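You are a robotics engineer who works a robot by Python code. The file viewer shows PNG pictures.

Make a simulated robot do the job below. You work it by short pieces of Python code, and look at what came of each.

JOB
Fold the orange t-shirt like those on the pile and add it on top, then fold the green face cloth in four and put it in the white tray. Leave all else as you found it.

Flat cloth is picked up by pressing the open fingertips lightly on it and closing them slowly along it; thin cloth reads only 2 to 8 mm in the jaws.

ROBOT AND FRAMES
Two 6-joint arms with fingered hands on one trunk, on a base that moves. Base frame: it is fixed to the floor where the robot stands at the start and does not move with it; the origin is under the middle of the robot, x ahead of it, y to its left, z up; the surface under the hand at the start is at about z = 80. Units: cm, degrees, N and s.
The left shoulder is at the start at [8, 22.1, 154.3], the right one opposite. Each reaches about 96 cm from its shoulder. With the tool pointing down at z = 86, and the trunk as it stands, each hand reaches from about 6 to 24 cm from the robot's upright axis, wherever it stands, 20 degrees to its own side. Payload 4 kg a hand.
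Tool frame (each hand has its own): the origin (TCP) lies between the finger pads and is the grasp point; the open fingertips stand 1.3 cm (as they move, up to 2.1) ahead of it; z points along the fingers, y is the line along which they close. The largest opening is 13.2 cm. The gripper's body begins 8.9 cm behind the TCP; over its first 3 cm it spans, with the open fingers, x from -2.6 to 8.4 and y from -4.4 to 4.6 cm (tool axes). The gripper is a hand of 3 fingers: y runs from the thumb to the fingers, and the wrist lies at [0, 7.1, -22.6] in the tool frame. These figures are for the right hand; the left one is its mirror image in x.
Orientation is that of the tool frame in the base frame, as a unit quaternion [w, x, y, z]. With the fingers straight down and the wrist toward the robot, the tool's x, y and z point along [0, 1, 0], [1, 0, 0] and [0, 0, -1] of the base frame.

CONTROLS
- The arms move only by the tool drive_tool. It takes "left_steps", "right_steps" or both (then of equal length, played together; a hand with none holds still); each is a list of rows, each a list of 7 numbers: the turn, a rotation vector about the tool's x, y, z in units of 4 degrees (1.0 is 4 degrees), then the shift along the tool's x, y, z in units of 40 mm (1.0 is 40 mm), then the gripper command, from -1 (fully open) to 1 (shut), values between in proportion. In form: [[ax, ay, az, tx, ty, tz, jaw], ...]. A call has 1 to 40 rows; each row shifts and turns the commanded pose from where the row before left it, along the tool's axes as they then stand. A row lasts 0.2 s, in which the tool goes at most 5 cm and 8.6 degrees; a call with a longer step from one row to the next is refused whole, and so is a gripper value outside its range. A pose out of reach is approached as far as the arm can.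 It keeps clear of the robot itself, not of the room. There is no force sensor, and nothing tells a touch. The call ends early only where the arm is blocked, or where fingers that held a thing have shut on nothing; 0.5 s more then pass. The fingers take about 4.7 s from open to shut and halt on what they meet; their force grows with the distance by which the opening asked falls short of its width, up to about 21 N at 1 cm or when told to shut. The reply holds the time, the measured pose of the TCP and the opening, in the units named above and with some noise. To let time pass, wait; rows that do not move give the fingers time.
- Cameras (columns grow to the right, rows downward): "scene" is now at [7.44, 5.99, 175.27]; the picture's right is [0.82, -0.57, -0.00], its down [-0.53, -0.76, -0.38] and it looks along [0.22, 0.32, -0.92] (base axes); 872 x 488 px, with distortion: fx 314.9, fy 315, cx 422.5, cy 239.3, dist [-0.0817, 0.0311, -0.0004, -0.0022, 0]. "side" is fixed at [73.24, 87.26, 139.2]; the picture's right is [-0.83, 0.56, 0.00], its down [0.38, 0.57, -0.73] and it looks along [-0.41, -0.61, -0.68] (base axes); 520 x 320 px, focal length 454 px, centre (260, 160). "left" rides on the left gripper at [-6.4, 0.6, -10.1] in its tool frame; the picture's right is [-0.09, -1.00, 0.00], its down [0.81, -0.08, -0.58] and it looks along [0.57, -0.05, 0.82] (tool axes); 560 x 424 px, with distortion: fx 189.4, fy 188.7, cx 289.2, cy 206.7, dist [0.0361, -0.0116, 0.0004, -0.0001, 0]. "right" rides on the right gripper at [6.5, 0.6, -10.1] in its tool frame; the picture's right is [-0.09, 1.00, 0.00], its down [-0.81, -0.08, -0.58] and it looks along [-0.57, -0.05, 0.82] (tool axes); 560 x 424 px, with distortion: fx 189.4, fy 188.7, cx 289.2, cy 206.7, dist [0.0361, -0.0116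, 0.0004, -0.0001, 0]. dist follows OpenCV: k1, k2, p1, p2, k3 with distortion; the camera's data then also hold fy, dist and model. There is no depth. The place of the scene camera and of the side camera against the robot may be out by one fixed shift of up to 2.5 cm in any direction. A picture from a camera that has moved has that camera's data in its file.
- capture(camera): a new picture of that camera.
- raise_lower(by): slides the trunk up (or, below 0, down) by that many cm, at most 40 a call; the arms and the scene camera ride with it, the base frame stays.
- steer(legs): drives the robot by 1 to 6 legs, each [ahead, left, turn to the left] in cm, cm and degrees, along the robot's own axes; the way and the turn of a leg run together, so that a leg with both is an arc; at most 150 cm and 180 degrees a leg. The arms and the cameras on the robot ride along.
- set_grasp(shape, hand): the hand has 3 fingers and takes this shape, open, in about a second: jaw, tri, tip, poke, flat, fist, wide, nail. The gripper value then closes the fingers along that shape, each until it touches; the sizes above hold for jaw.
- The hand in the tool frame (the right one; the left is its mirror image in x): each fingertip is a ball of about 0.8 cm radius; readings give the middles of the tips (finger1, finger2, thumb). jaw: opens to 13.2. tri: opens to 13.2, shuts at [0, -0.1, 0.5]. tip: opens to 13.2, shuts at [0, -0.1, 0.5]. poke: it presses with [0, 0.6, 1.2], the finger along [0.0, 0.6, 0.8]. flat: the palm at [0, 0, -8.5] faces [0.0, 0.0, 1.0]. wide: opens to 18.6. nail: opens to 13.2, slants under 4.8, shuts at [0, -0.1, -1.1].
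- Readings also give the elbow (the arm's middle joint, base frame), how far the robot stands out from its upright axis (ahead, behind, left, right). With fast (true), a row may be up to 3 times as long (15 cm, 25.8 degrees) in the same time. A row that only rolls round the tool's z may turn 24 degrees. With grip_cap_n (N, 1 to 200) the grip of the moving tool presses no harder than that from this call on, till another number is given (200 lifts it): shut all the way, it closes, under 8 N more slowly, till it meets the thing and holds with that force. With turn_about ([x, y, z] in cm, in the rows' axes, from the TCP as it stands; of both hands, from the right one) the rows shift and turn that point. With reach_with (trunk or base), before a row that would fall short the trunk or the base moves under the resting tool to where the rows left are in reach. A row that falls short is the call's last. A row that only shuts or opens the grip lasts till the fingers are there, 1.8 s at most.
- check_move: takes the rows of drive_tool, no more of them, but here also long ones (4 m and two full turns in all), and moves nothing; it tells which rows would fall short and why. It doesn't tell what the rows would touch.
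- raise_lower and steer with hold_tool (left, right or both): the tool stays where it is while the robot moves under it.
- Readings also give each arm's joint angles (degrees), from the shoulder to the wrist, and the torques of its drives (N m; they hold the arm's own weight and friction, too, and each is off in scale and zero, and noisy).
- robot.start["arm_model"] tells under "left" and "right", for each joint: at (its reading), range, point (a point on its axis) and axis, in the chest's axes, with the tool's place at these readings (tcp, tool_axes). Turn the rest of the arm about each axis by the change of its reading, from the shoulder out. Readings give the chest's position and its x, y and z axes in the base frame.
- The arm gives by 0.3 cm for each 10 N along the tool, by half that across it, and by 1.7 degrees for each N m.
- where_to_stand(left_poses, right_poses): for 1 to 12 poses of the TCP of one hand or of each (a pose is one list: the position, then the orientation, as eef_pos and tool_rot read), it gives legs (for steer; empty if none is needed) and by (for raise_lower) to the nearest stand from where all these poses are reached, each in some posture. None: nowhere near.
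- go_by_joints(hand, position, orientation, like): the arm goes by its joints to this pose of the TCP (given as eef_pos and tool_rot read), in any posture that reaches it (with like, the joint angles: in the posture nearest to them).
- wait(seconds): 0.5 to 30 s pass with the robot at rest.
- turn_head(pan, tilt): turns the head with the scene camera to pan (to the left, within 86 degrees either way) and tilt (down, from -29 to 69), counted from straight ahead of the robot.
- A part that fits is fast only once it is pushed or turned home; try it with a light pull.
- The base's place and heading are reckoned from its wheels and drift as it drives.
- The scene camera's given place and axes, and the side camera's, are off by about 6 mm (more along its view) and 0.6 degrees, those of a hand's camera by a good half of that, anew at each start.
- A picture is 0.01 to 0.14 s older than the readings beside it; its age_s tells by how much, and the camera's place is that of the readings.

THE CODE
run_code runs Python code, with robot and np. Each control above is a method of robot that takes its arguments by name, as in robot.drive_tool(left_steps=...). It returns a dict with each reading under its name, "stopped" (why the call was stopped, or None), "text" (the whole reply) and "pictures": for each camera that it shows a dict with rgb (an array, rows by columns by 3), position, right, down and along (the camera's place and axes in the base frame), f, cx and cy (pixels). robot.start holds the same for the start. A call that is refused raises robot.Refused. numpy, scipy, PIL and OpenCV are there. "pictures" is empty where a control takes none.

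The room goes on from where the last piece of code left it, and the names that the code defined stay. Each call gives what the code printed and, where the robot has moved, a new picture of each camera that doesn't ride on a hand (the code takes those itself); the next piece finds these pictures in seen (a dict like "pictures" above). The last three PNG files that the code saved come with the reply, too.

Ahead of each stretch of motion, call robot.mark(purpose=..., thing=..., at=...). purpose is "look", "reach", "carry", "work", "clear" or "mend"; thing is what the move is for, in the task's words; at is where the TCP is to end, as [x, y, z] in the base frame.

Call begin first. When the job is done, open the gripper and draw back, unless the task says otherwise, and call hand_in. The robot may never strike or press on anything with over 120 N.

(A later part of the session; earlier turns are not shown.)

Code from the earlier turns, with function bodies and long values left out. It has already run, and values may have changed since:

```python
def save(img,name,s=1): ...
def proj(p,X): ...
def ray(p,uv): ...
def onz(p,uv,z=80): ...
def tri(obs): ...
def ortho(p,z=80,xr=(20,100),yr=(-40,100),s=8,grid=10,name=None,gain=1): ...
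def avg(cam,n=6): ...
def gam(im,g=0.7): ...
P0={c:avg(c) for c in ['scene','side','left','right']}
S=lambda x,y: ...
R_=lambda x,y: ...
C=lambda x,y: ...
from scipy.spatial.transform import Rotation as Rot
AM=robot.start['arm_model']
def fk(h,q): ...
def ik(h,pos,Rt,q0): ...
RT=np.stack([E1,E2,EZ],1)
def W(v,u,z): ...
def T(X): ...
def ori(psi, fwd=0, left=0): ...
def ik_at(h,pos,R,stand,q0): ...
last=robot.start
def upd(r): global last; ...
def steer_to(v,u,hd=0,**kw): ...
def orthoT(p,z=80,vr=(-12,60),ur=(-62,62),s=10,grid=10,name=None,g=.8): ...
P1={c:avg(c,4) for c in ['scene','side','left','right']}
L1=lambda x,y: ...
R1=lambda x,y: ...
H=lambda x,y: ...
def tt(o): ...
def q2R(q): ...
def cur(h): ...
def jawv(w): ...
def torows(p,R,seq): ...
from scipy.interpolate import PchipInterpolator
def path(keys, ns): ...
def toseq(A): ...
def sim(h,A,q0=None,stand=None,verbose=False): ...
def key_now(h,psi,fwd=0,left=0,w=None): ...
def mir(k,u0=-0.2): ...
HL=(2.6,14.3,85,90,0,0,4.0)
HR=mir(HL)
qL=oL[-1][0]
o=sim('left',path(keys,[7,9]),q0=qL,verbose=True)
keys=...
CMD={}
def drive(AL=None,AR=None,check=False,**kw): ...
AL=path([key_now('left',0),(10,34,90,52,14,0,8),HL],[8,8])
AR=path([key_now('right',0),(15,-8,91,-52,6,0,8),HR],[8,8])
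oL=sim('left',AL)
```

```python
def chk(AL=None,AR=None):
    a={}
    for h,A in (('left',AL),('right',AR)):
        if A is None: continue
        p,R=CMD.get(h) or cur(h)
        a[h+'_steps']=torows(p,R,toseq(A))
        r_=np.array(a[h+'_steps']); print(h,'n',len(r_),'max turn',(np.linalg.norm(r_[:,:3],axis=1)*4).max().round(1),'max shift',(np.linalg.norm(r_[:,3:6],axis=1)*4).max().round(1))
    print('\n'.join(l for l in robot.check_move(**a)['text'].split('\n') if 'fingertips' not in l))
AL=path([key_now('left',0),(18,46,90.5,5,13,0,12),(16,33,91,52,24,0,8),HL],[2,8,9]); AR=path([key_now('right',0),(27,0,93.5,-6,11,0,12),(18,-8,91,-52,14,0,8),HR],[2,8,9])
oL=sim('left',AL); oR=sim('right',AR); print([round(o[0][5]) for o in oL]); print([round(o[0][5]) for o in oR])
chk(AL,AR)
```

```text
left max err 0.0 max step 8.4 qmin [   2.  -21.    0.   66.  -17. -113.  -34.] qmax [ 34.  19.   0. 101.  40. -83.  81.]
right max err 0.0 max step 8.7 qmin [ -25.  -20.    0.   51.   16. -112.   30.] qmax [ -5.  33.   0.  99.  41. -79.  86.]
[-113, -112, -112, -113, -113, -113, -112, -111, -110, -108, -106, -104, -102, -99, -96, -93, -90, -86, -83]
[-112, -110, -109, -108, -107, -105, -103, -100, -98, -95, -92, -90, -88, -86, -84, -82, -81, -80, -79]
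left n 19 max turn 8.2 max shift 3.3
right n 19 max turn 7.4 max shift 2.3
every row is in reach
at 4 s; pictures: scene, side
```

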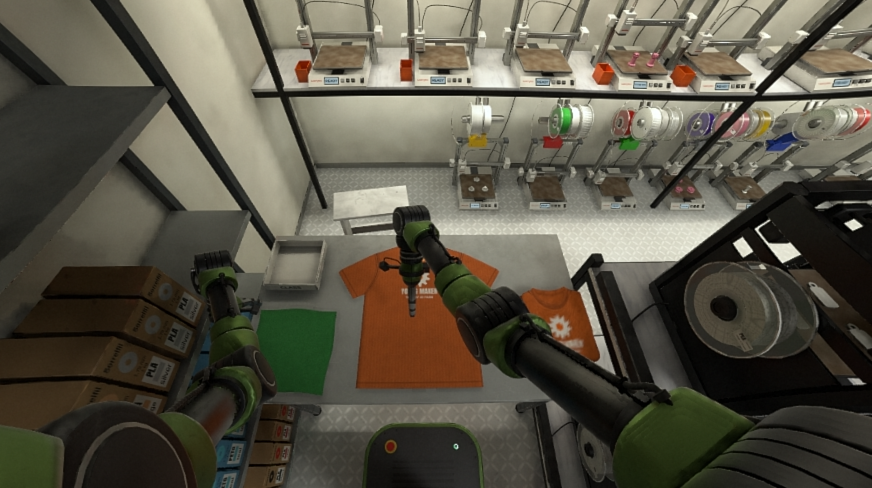

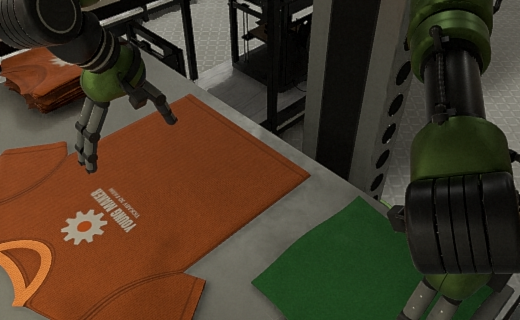

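```python
robot.mark(purpose='reach',thing='orange t-shirt',at=W(*HL[:3]).tolist())
r=drive(AL,AR)
P2={c:avg(c,4) for c in ['left','right']}
save(np.hstack([gam(P2['left']['rgb']),gam(P2['right']['rgb'])]),'a.png',1.5)
save(np.hstack([orthoT(P2['left'],z=80.3,vr=(-8,16),ur=(0,30),s=25,grid=2),orthoT(P2['right'],z=80.3,vr=(-8,16),ur=(-30,0),s=25,grid=2)]),'b.png')
print(last['chest position'],last['left_joint angles'],last['right_joint angles'])
```

```text
left at [ 2.46 14.16 85.13] err [-0.14 -0.14  0.13] ang 0.1 w 3.9 tips [[-1.2, 2.78, 0.48], [1.18, 2.82, 0.52], [-0.04, -2.88, 0.35]] tq [1.36, 2.6, 0.95, 5.61, 0.57, -0.14, -0.05]
right at [  2.46 -14.79  84.98] err [-0.14 -0.09 -0.02] ang 0.3 w 4.0 tips [[1.17, 2.74, 0.45], [-1.23, 2.84, 0.58], [0.06, -2.92, 0.47]] tq [1.51, 3.65, -0.42, 6.05, 0.42, -0.51, 0.12]
[8.68, 20.05, 154.27] [1.8, -21.0, 0.0, 100.1, 40.4, -82.7, 81.6] [-4.2, -20.7, 0.0, 99.6, 41.0, -78.9, 85.5]
at 8 s; pictures: scene, side, a.png, b.png
```

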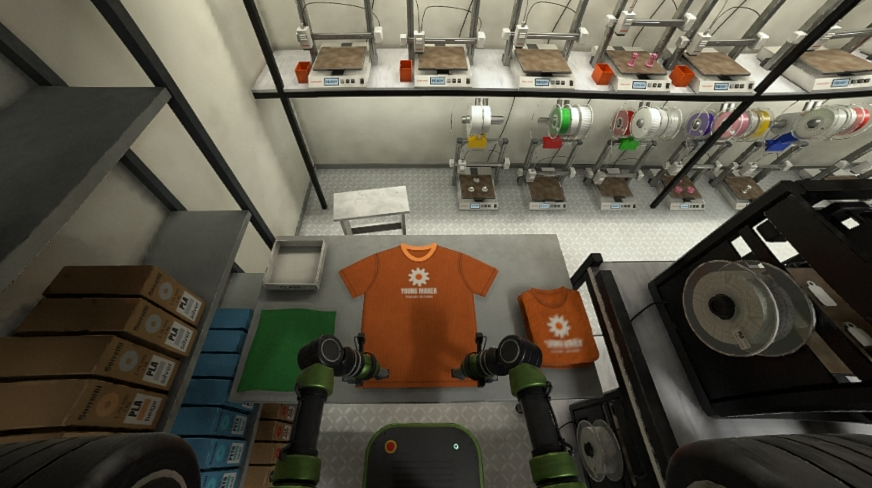

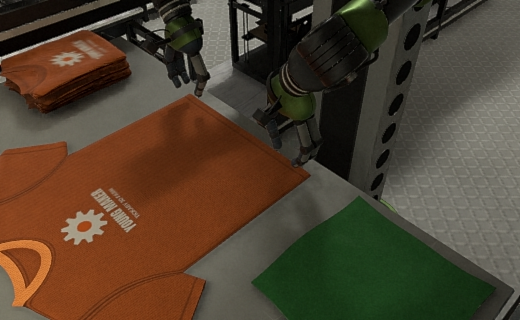

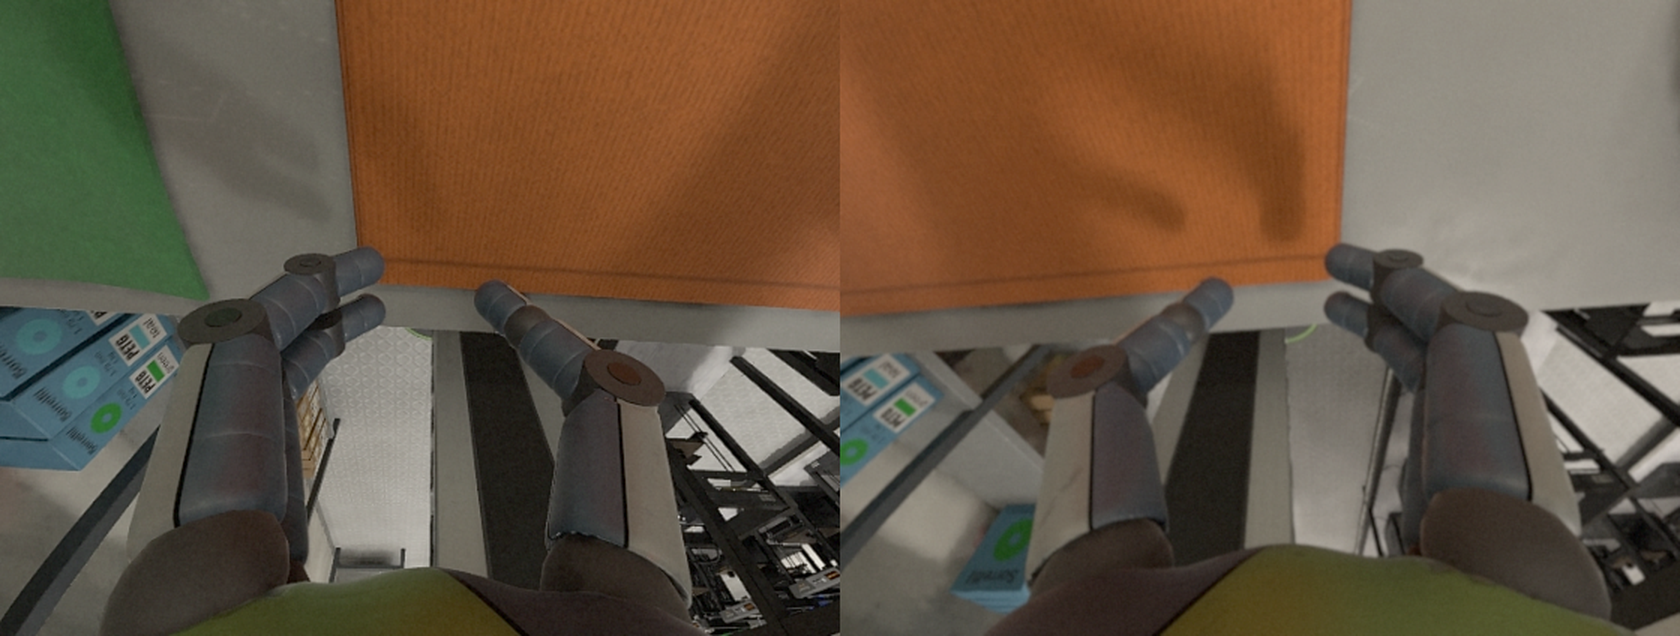

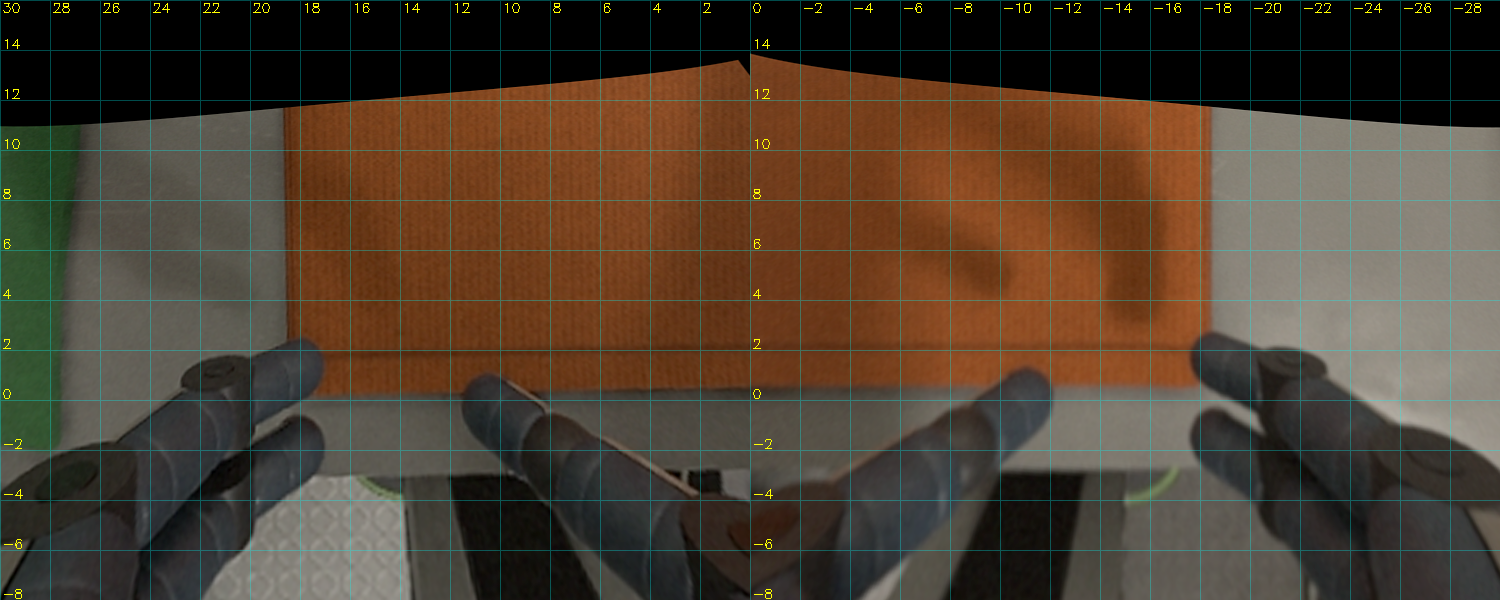

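```python
def rep(r=None,hs=('left','right')):
    r=r or last
    for h in hs: print(h[0],T(r[h+'_eef_pos']),'w',r[h+'_width'],'tipz',np.array(r[h+'_fingertips'])[:,2],'tipy',np.array(r[h+'_fingertips'])[:,1],'tq',np.array(r[h+'_joint torques']))
GL=(2.4,14.7,82.0,90,0,0,4.0); GR=mir(GL,0.05)
robot.mark(purpose='reach',thing='orange t-shirt',at=W(2.4,14.7,81.3).tolist())
drive(path([key_now('left',90,w=4),GL],[4]),path([key_now('right',-90,w=4),GR],[4]))
def nudge(dz,w,hs=('left','right')):
    a={}
    for h in hs:
        d=dz[h] if isinstance(dz,dict) else dz
        t=cur(h)[1].T@np.array([0,0,d])/4
        a[h+'_steps']=[[0,0,0,*map(float,t),jawv(w)]]
    r=upd(robot.drive_tool(**a)); rep(r,hs); return r
nudge(-.25,4); nudge(-.25,4);
```

```text
left at [ 2.44 14.72 82.01] err [0.04 0.02 0.01] ang 0.3 w 3.94 tips [[-1.18, 2.83, 0.59], [1.16, 2.8, 0.62], [-0.04, -2.88, 0.35]] tq [1.34, 2.67, 0.71, 5.2, 0.48, -0.06, -0.1]
right at [  2.42 -14.66  82.01] err [ 0.02 -0.06  0.01] ang 0.4 w 3.97 tips [[1.17, 2.74, 0.45], [-1.23, 2.84, 0.58], [0.06, -2.92, 0.47]] tq [1.45, 4.23, -0.34, 5.57, 0.43, -0.46, 0.03]
l [ 2.41 14.73 81.77] w 3.94 tipz [0.59 0.62 0.35] tipy [ 2.83  2.8  -2.88] tq [ 0.83  2.75  1.    5.22  0.5  -0.11 -0.07]
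r [  2.41 -14.65  81.78] w 3.97 tipz [0.45 0.58 0.47] tipy [ 2.74  2.84 -2.92] tq [ 1.05  4.28 -0.21  5.58  0.34 -0.48  0.05]
l [ 2.44 14.73 81.63] w 3.94 tipz [0.59 0.44 0.35] tipy [ 2.83  2.73 -2.88] tq [ 0.64  2.48  0.62  4.61  0.34  0.03 -0.05]
r [  2.4  -14.65  81.58] w 3.97 tipz [0.45 0.58 0.47] tipy [ 2.74  2.84 -2.92] tq [ 1.    3.85 -0.22  5.11  0.31 -0.44  0.01]
at 11 s; pictures: scene, side
```

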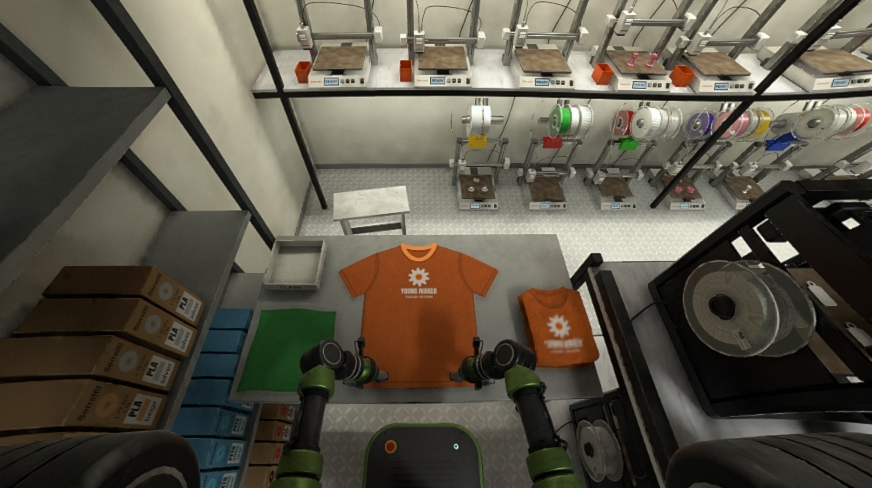

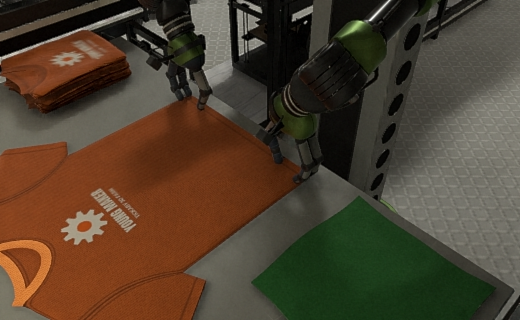

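```python
nudge(-.15,4)
def hands(name='a.png',s=1.5,n=2):
    p={c:avg(c,n) for c in ['left','right']}
    save(np.hstack([gam(p['left']['rgb']),gam(p['right']['rgb'])]),name,s); return p
p=hands()
```

```text
l [ 2.43 14.75 81.58] w 3.97 tipz [0.52 0.44 0.35] tipy [ 2.79  2.73 -2.88] tq [ 0.43  1.68  0.79  3.45  0.28 -0.07 -0.09]
r [  2.41 -14.64  81.53] w 3.97 tipz [0.45 0.58 0.47] tipy [ 2.74  2.84 -2.92] tq [ 1.12  3.2  -0.16  3.99  0.01 -0.4   0.02]
at 12 s; pictures: scene, side, a.png
```

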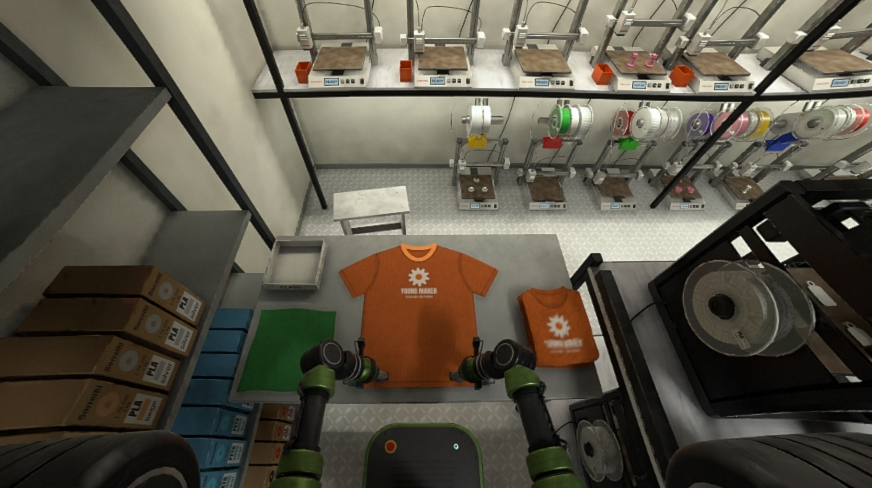

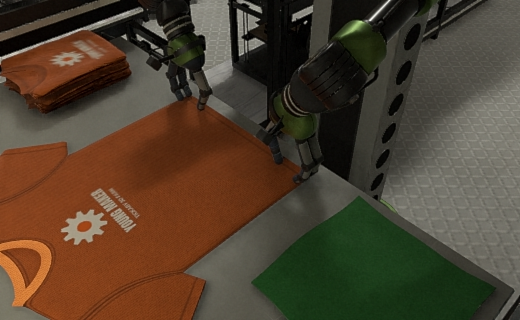

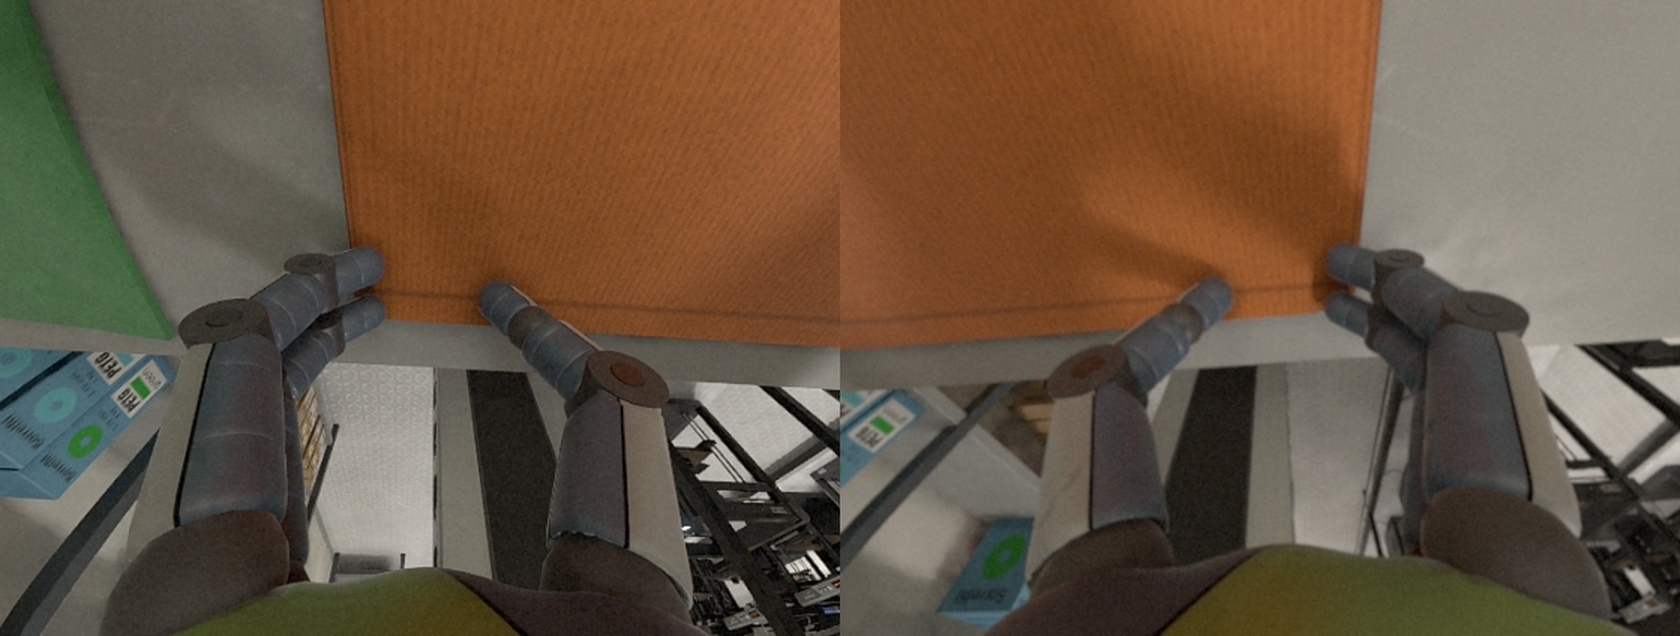

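```python
def pinch(hs,w0,share=1.0,step=.45,hold=3,dz=0):
    # share=1: thumb stays, -1: fingers stay, 0: symmetric
    n=int(np.ceil(w0/step)); a={}
    for h in hs:
        s=share[h] if isinstance(share,dict) else share
        rows=[[0,0,0,0,-s*(w0-.3)/2/n/4,dz/n/4,jawv(w0*(1-(i+1)/n))] for i in range(n)]
        a[h+'_steps']=rows+[[0,0,0,0,0,0,1.0]]*hold
    r=upd(robot.drive_tool(**a)); rep(r,hs); return r
robot.mark(purpose='work',thing='orange t-shirt',at=W(2.4,12.9,81.5).tolist())
pinch(('left','right'),4.0,hold=2)
p=hands()
```

```text
l [ 2.44 12.86 81.41] w 0.9 tipz [ 0.26  0.31 -0.05] tipy [ 0.72  0.57 -0.67] tq [ 0.88  1.52  0.68  5.08  0.52 -0.14 -0.05]
r [  2.44 -12.75  81.39] w 0.42 tipz [0.38 0.35 0.06] tipy [ 0.49  0.43 -0.2 ] tq [ 0.96  2.97 -0.35  5.12  0.31 -0.57  0.1 ]
at 14 s; pictures: scene, side, a.png
```

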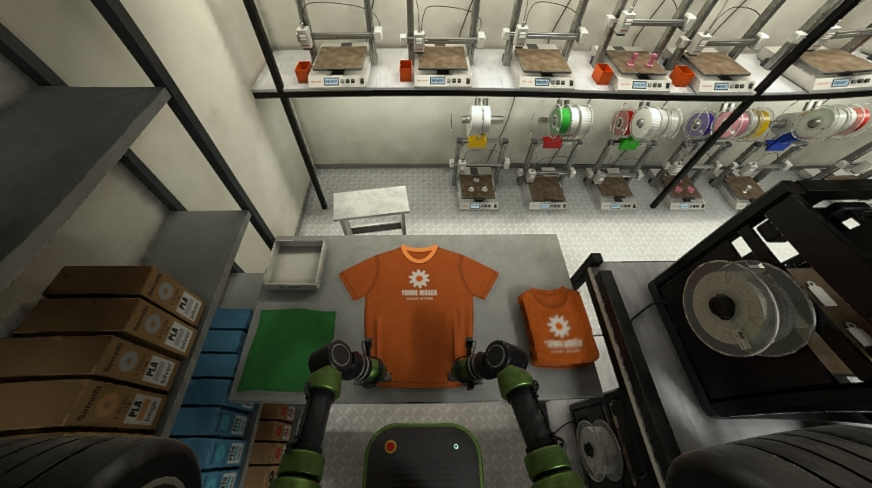

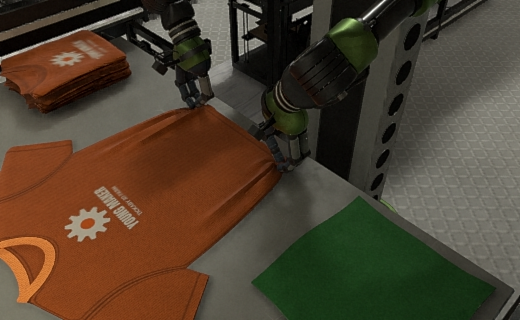

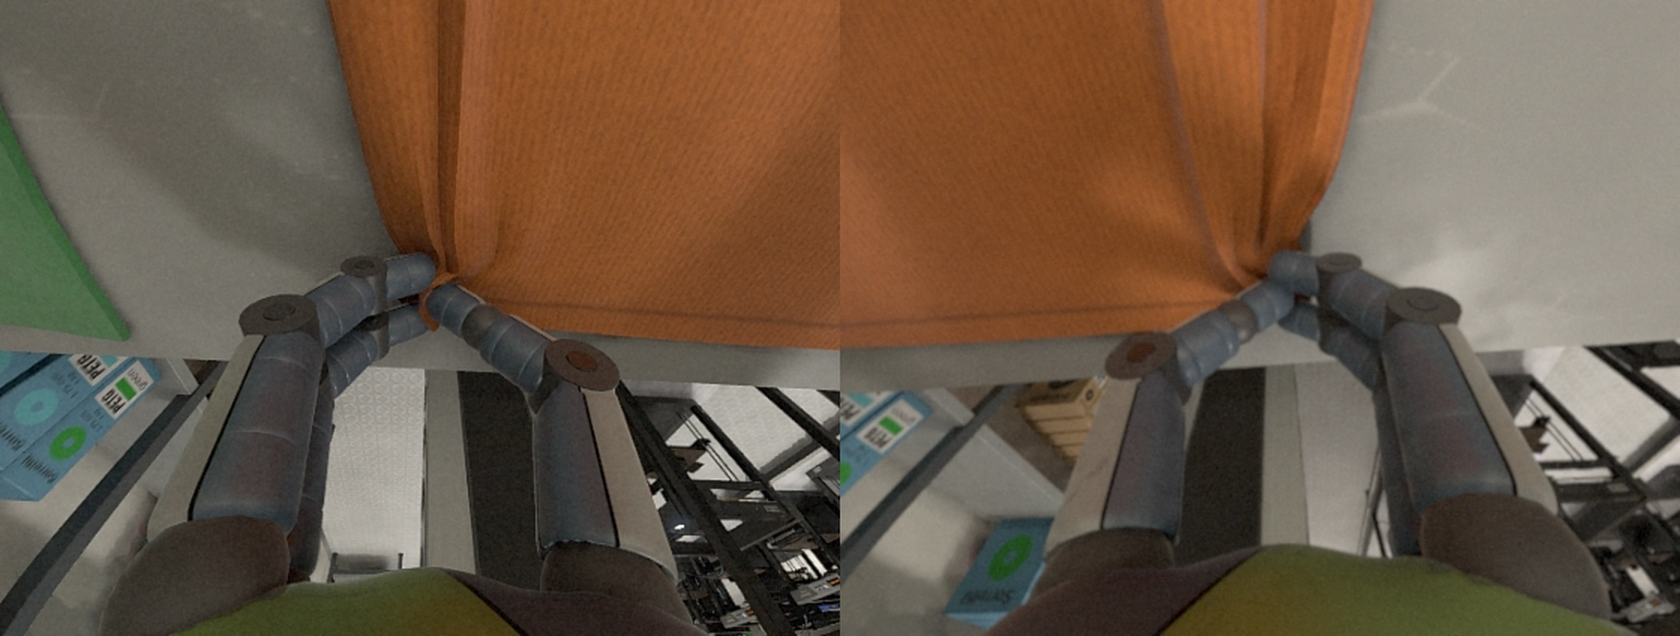

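```python
def both(keysL,ns,u0=0.05,kR=None,w=None):
    AL=path([key_now('left',*keysL[0])]+keysL[1:],ns)
    k0=keysL[0]; AR=path([key_now('right',-k0[0],k0[1],-k0[2],k0[3])]+[mir(k,u0) for k in keysL[1:]],ns)
    return AL,AR
AL,AR=both([(90,0,0,0),(3,12.8,84,90,3,0,0),(8,12.8,94,90,14,0,0)],[3,5])
robot.mark(purpose='work',thing='orange t-shirt',at=W(29,12.8,132).tolist())
drive(AL,AR)
p=hands()
```

```text
left at [ 8.03 12.75 93.92] err [ 0.03 -0.05 -0.08] ang 0.5 w 0.9 tips [[-1.3, 0.72, 0.26], [1.23, 0.57, 0.31], [-0.01, -0.67, -0.05]] tq [0.57, 2.5, 0.85, 6.45, 0.48, 0.07, -0.05]
right at [  8.07 -12.75  93.91] err [ 0.07 -0.05 -0.09] ang 0.3 w 0.42 tips [[1.26, 0.37, 0.15], [-1.25, 0.43, 0.35], [-0.12, -0.2, 0.06]] tq [1.04, 3.89, -0.29, 6.93, 0.26, -0.3, 0.07]
at 17 s; pictures: scene, side, a.png
```

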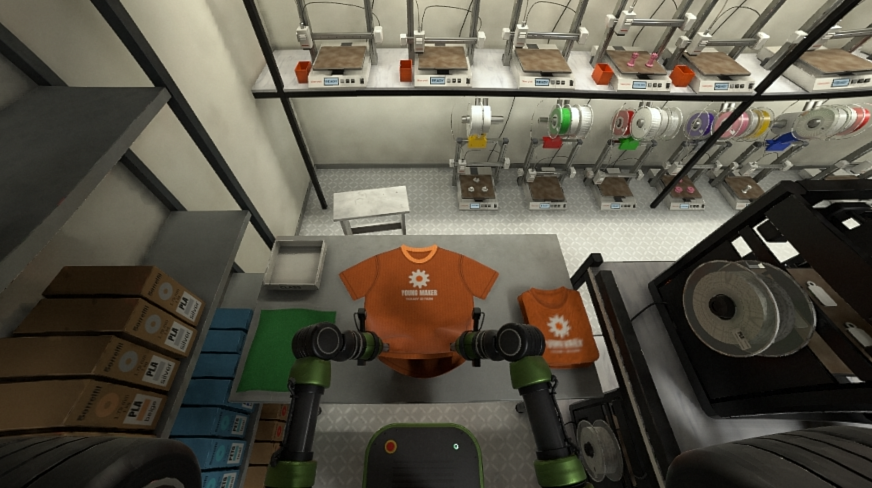

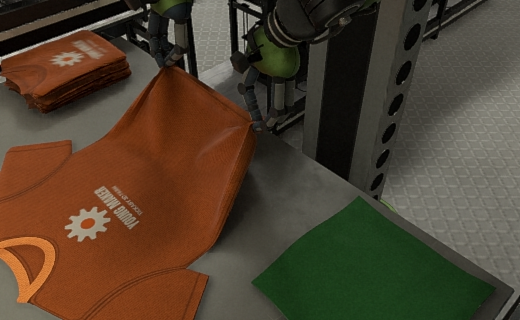

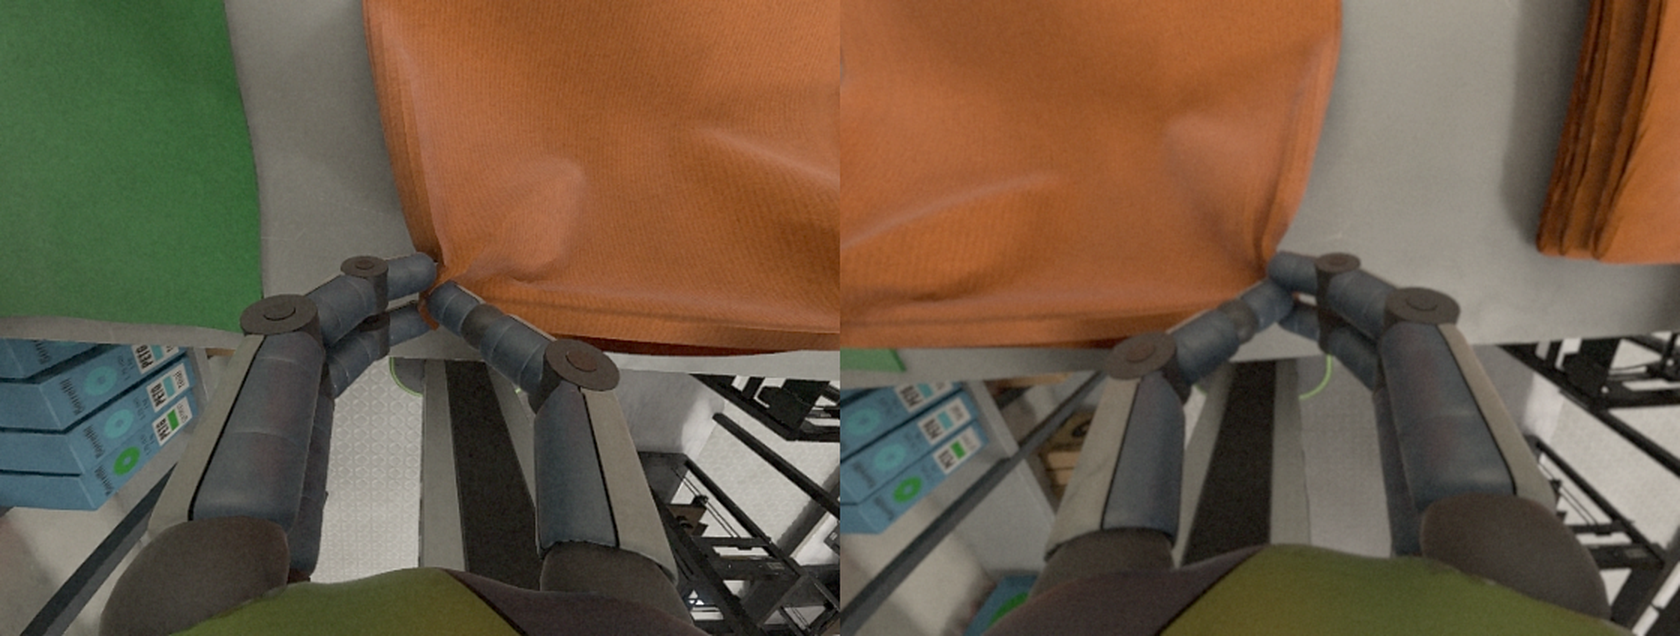

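```python
p=avg('side',4); save(gam(p['rgb'][40:300,60:330]),'a.png',4)
p=avg('scene',4); save(gam(p['rgb'][290:400,340:500]),'b.png',7)
```

```text
at 17 s; pictures: a.png, b.png
```

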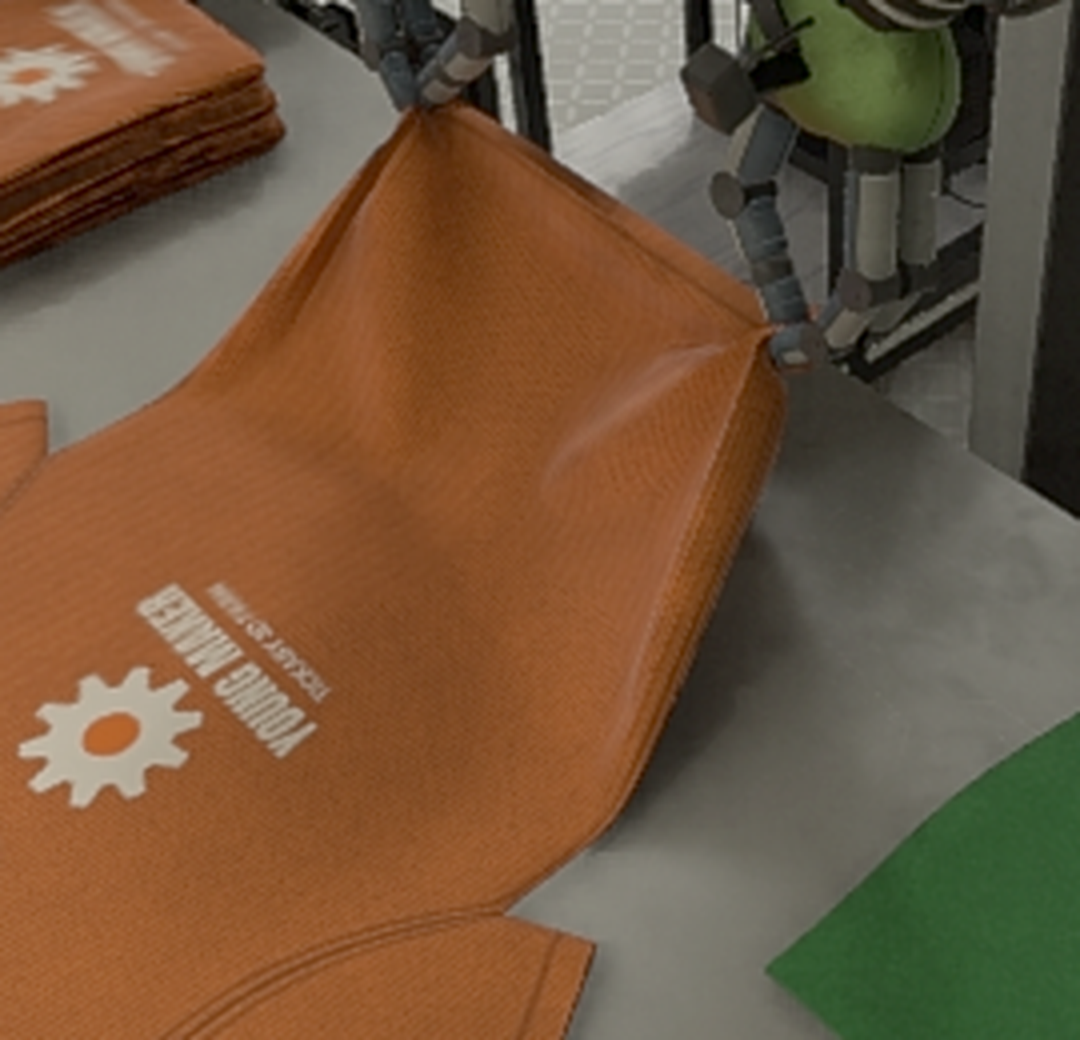

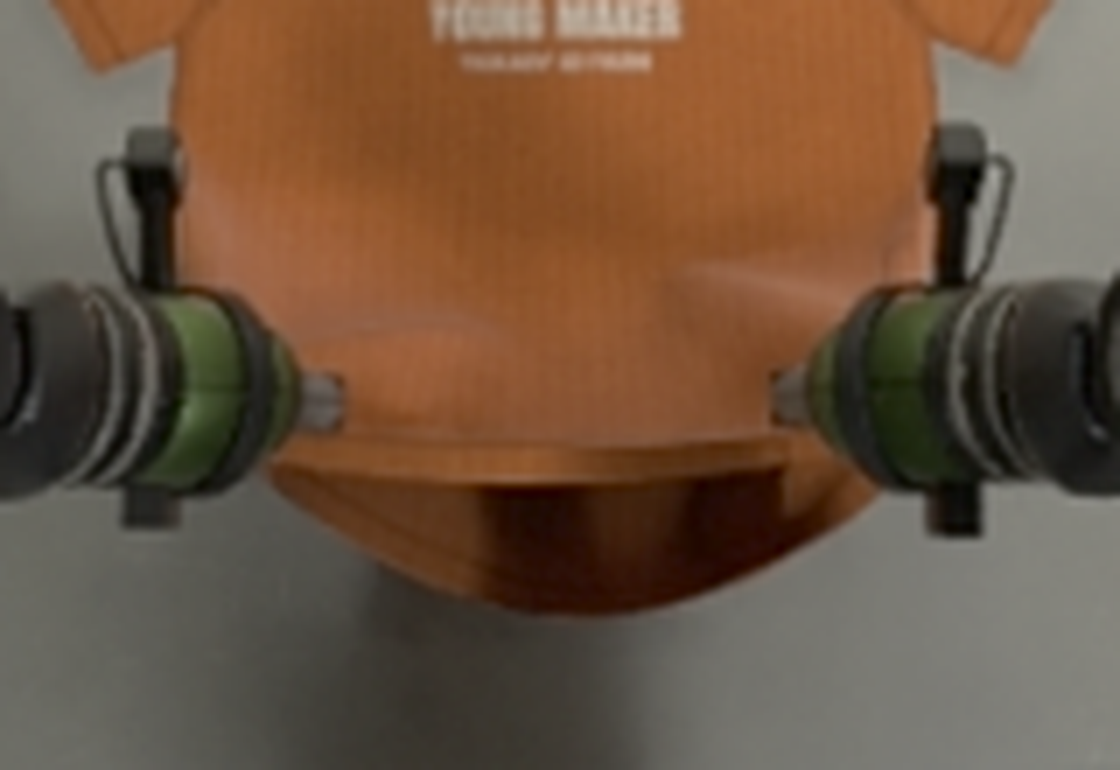

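```python
AL,AR=both([(90,14,0,0),(19,12.7,110,90,30,0,0),(30,12.7,133,90,55,0,0)],[8,12])
oL=sim('left',AL); chk(AL,AR)
orthoT(P1['side'],z=0,vr=(-200,0),ur=(-120,100),s=4,grid=20,name='b.png');
```

```text
left max err 0.0 max step 2.1 qmin [ -1. -22.   0. 117.  39. -93.  85.] qmax [ -1.  12.   0. 137.  40. -81.  93.]
left n 20 max turn 2.4 max shift 2.6
right n 20 max turn 2.1 max shift 2.6
every row is in reach
at 17 s; pictures: scene, side, b.png
```

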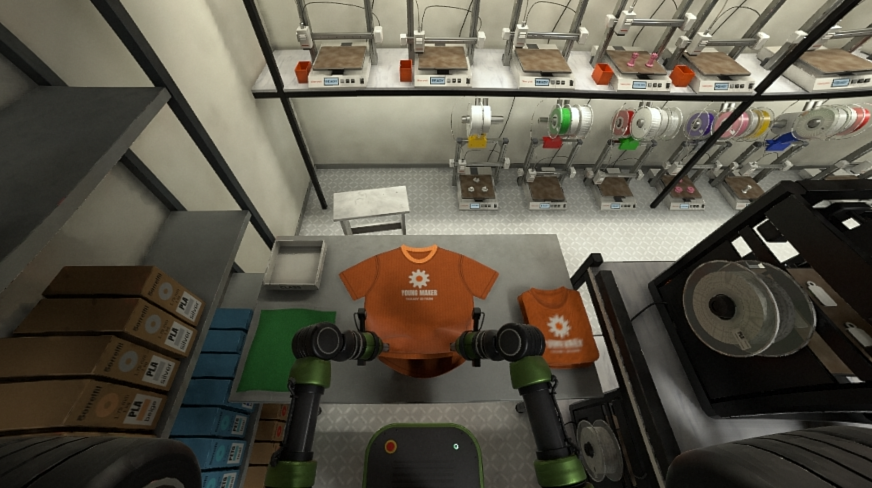

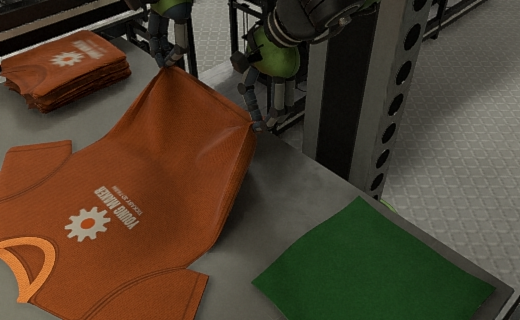

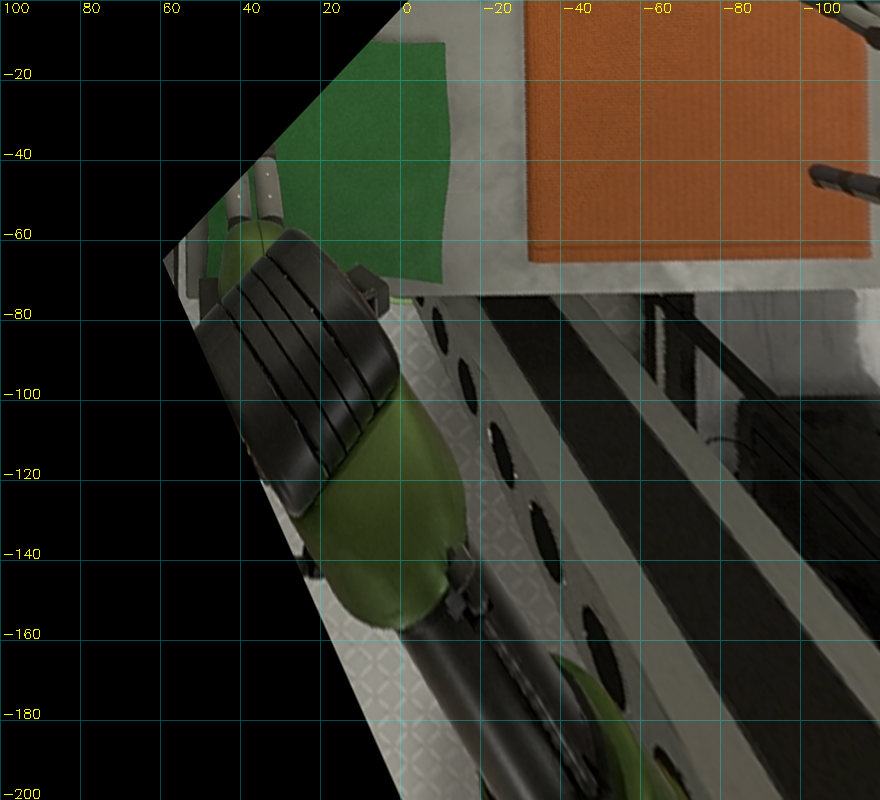

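```python
drive(AL,AR)
p=hands()
```

```text
left at [ 29.96  12.89 133.06] err [-0.04  0.19  0.06] ang 0.5 w 0.86 tips [[-1.3, 0.72, 0.26], [1.23, 0.57, 0.31], [-0.01, -0.67, -0.05]] tq [0.9, 10.28, 0.91, 4.77, 0.28, 0.83, -0.15]
right at [ 30.09 -12.58 132.97] err [ 0.09  0.02 -0.03] ang 0.2 w 0.26 tips [[1.18, 0.26, 0.08], [-1.25, 0.43, 0.35], [-0.01, -0.11, -0.05]] tq [0.63, 12.76, -0.16, 4.96, 0.03, 0.33, -0.05]
at 23 s; pictures: scene, side, a.png
```

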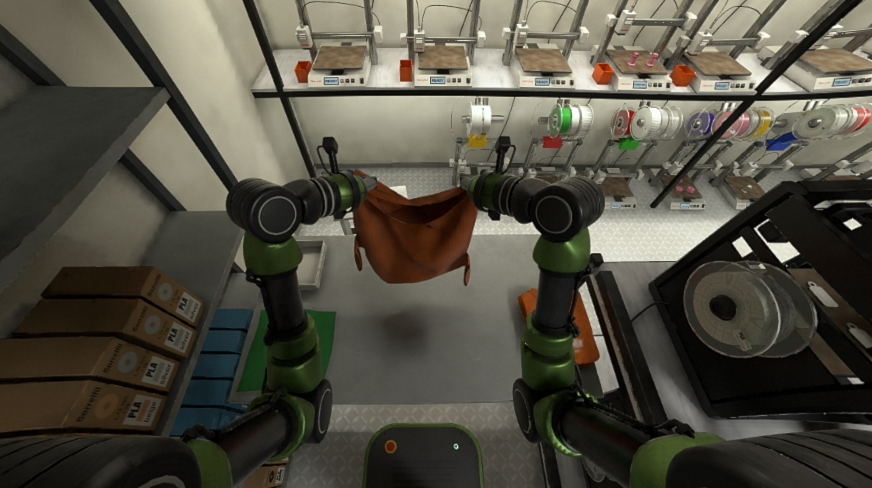

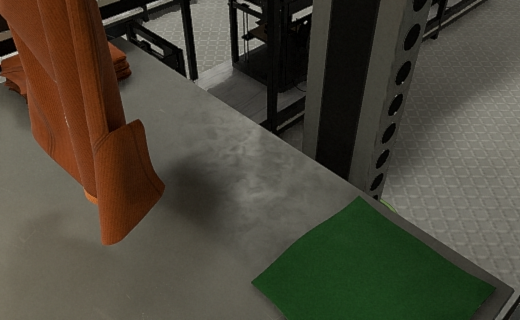

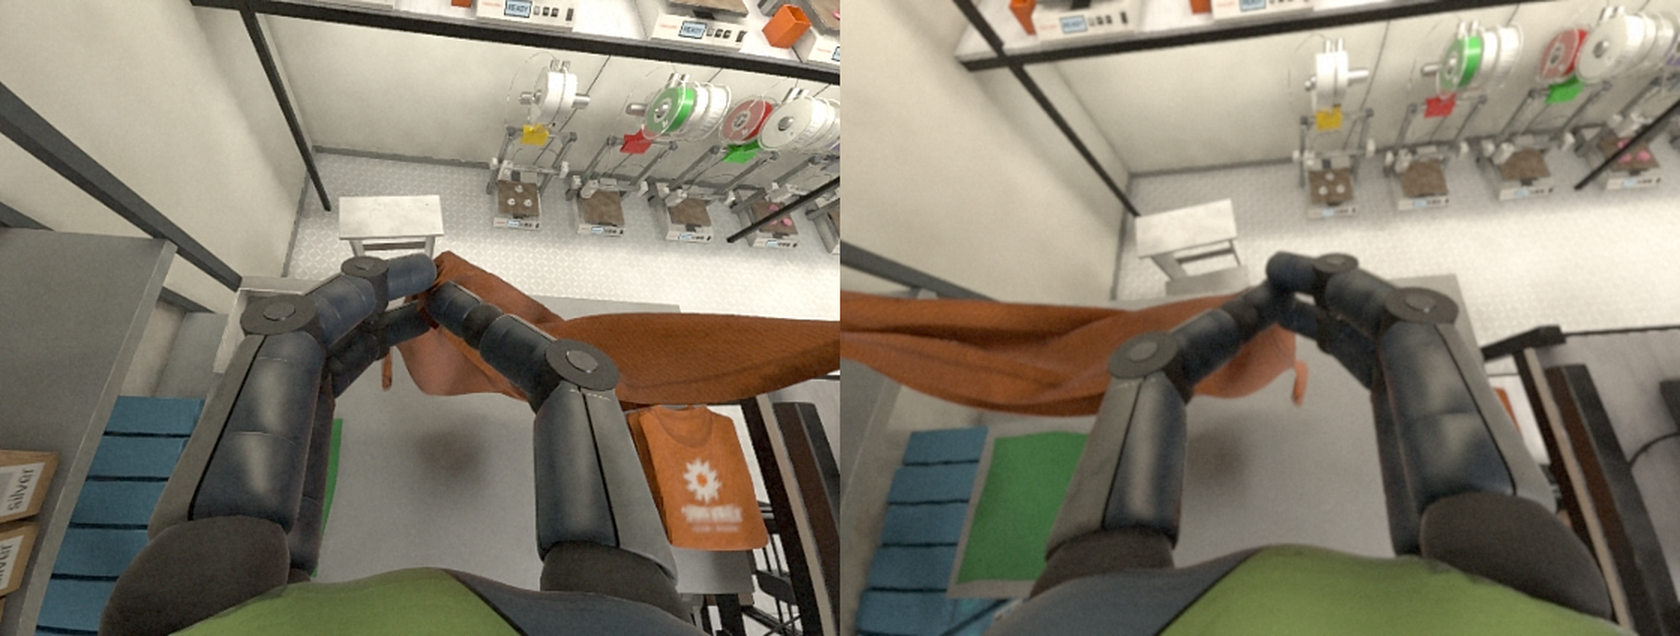

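```python
robot.mark(purpose='work',thing='orange t-shirt',at=W(-8,11,114).tolist())
steer_to(-67,-3.0); rep()
upd(robot.wait(seconds=1.0))
p=avg('scene',2); save(gam(p['rgb'][130:400,300:560]),'a.png',3)
```

```text
stand [-67.07  -3.94   0.  ] 0.40000000000000036
l [ -9.06  11.23 133.2 ] w 0.86 tipz [ 0.26  0.31 -0.05] tipy [ 0.72  0.57 -0.67] tq [ 0.78 11.42  0.71  4.03  0.25  1.01 -0.24]
r [ -8.7 -14.3 133.1] w 0.26 tipz [ 0.08  0.35 -0.05] tipy [ 0.26  0.43 -0.11] tq [ 1.19 13.79 -0.25  4.12  0.13  0.49 -0.1 ]
at 28 s; pictures: scene, side, a.png
```

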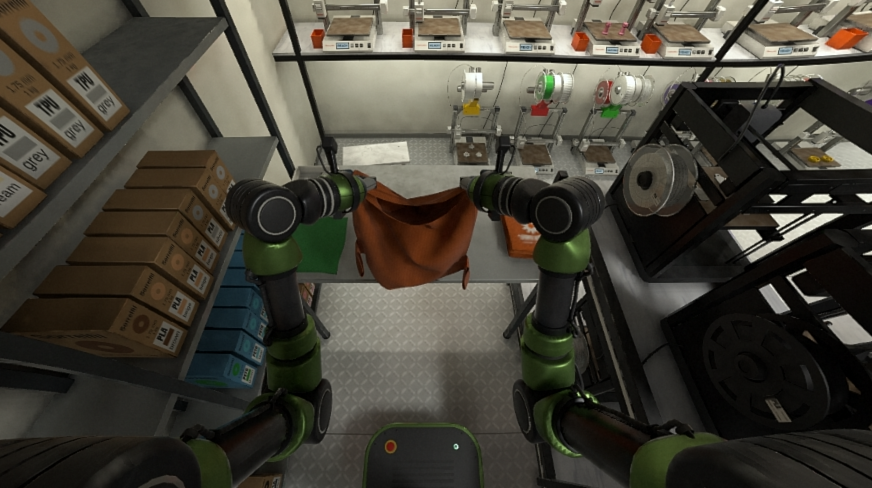

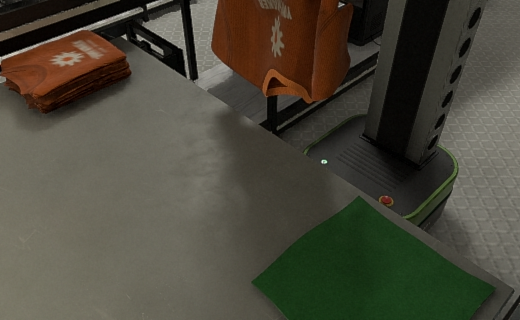

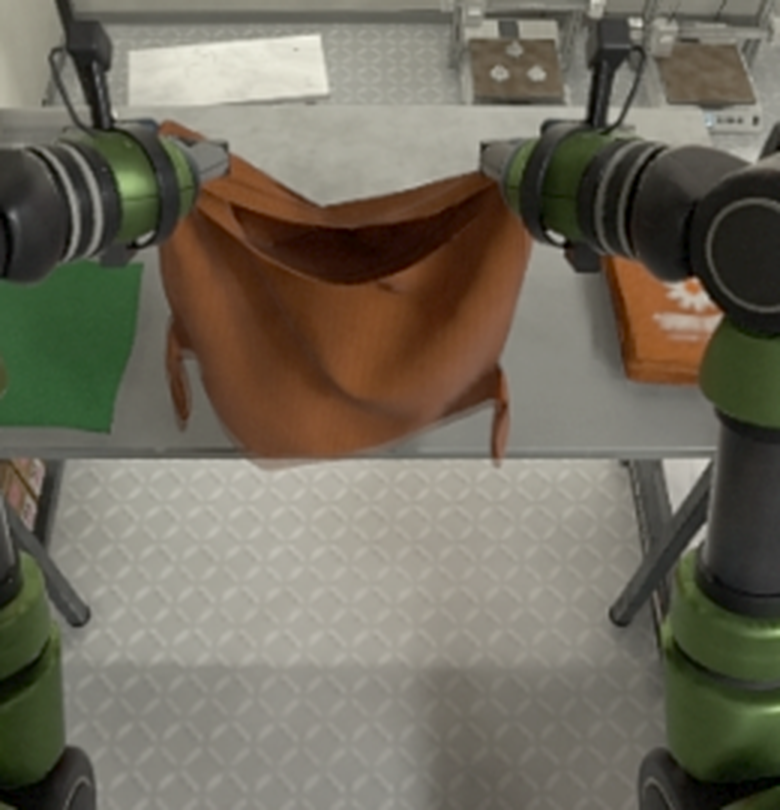

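```python
robot.mark(purpose='work',thing='orange t-shirt',at=W(-8,11,101).tolist())
upd(robot.raise_lower(by=-17)); rep()
AL,AR=both([(90,55,0,0),(-8,11.3,101,90,25,0,0)],[9],u0=-1.9)
sim('left',AL)
drive(AL,AR); print(last['chest position'],last['left_elbow'],last['stands out'])
```

```text
l [ -8.84  11.24 116.16] w 0.86 tipz [ 0.26  0.31 -0.05] tipy [ 0.72  0.57 -0.67] tq [ 1.07 10.15  0.81  4.49  0.26  0.92 -0.21]
r [ -8.44 -14.26 116.07] w 0.26 tipz [ 0.08  0.35 -0.05] tipy [ 0.26  0.43 -0.11] tq [ 0.72 12.82 -0.46  5.02  0.05  0.47 -0.13]
left max err 0.0 max step 3.2 qmin [  -0.   12.    0.  116.   40. -102.   94.] qmax [ -0.  15.   0. 136.  41. -95. 100.]
STOPPED: stopped in row 9 (right hand): the held thing left the tool; the commanded pose is now the measured one
left at [ -8.03  11.26 101.88] err [-0.03 -0.04  0.88] ang 1.7 w 0.86 tips [[-1.3, 0.72, 0.26], [1.23, 0.57, 0.31], [-0.01, -0.67, -0.05]] tq [0.84, 13.09, 1.01, 5.49, 0.5, 0.48, -0.11]
right at [ -8.08 -15.08 101.81] err [-0.08  0.02  0.81] ang 2.0 w 0.0 tips [[1.21, 0.44, 0.45], [-1.28, 0.42, 0.41], [0.04, -0.46, 0.34]] tq [1.3, 14.3, -0.23, 5.23, 0.32, 0.07, -0.07]
[-28.63, 11.51, 137.29] [-12.2, 36.7, 101.9] [62.0, 29.0, 29.0, 30.0]
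at 34 s; pictures: scene, side
```

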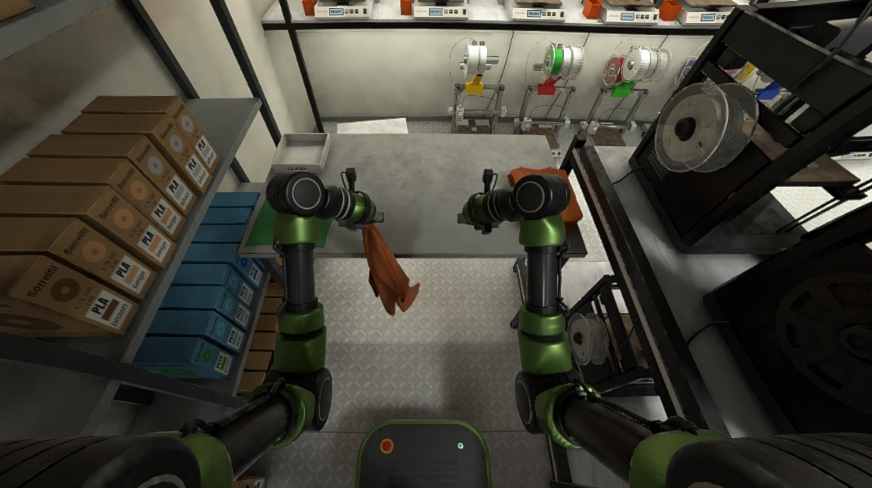

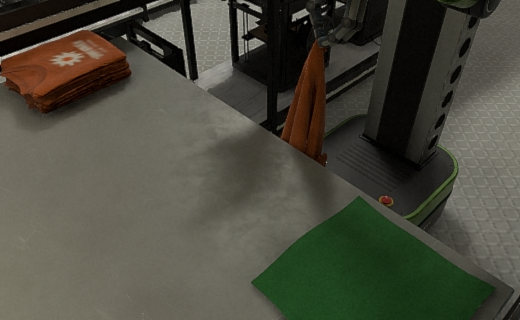

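```python
P3={c:avg(c,3) for c in ['scene','side','left','right']}
save(gam(P3['scene']['rgb'][190:330,320:480]),'a.png',6)
save(gam(P3['side']['rgb'][0:190,240:400]),'b.png',5)
save(np.hstack([gam(P3['left']['rgb']),gam(P3['right']['rgb'])]),'c.png',1.5)
```

```text
at 40 s; pictures: a.png, b.png, c.png
```

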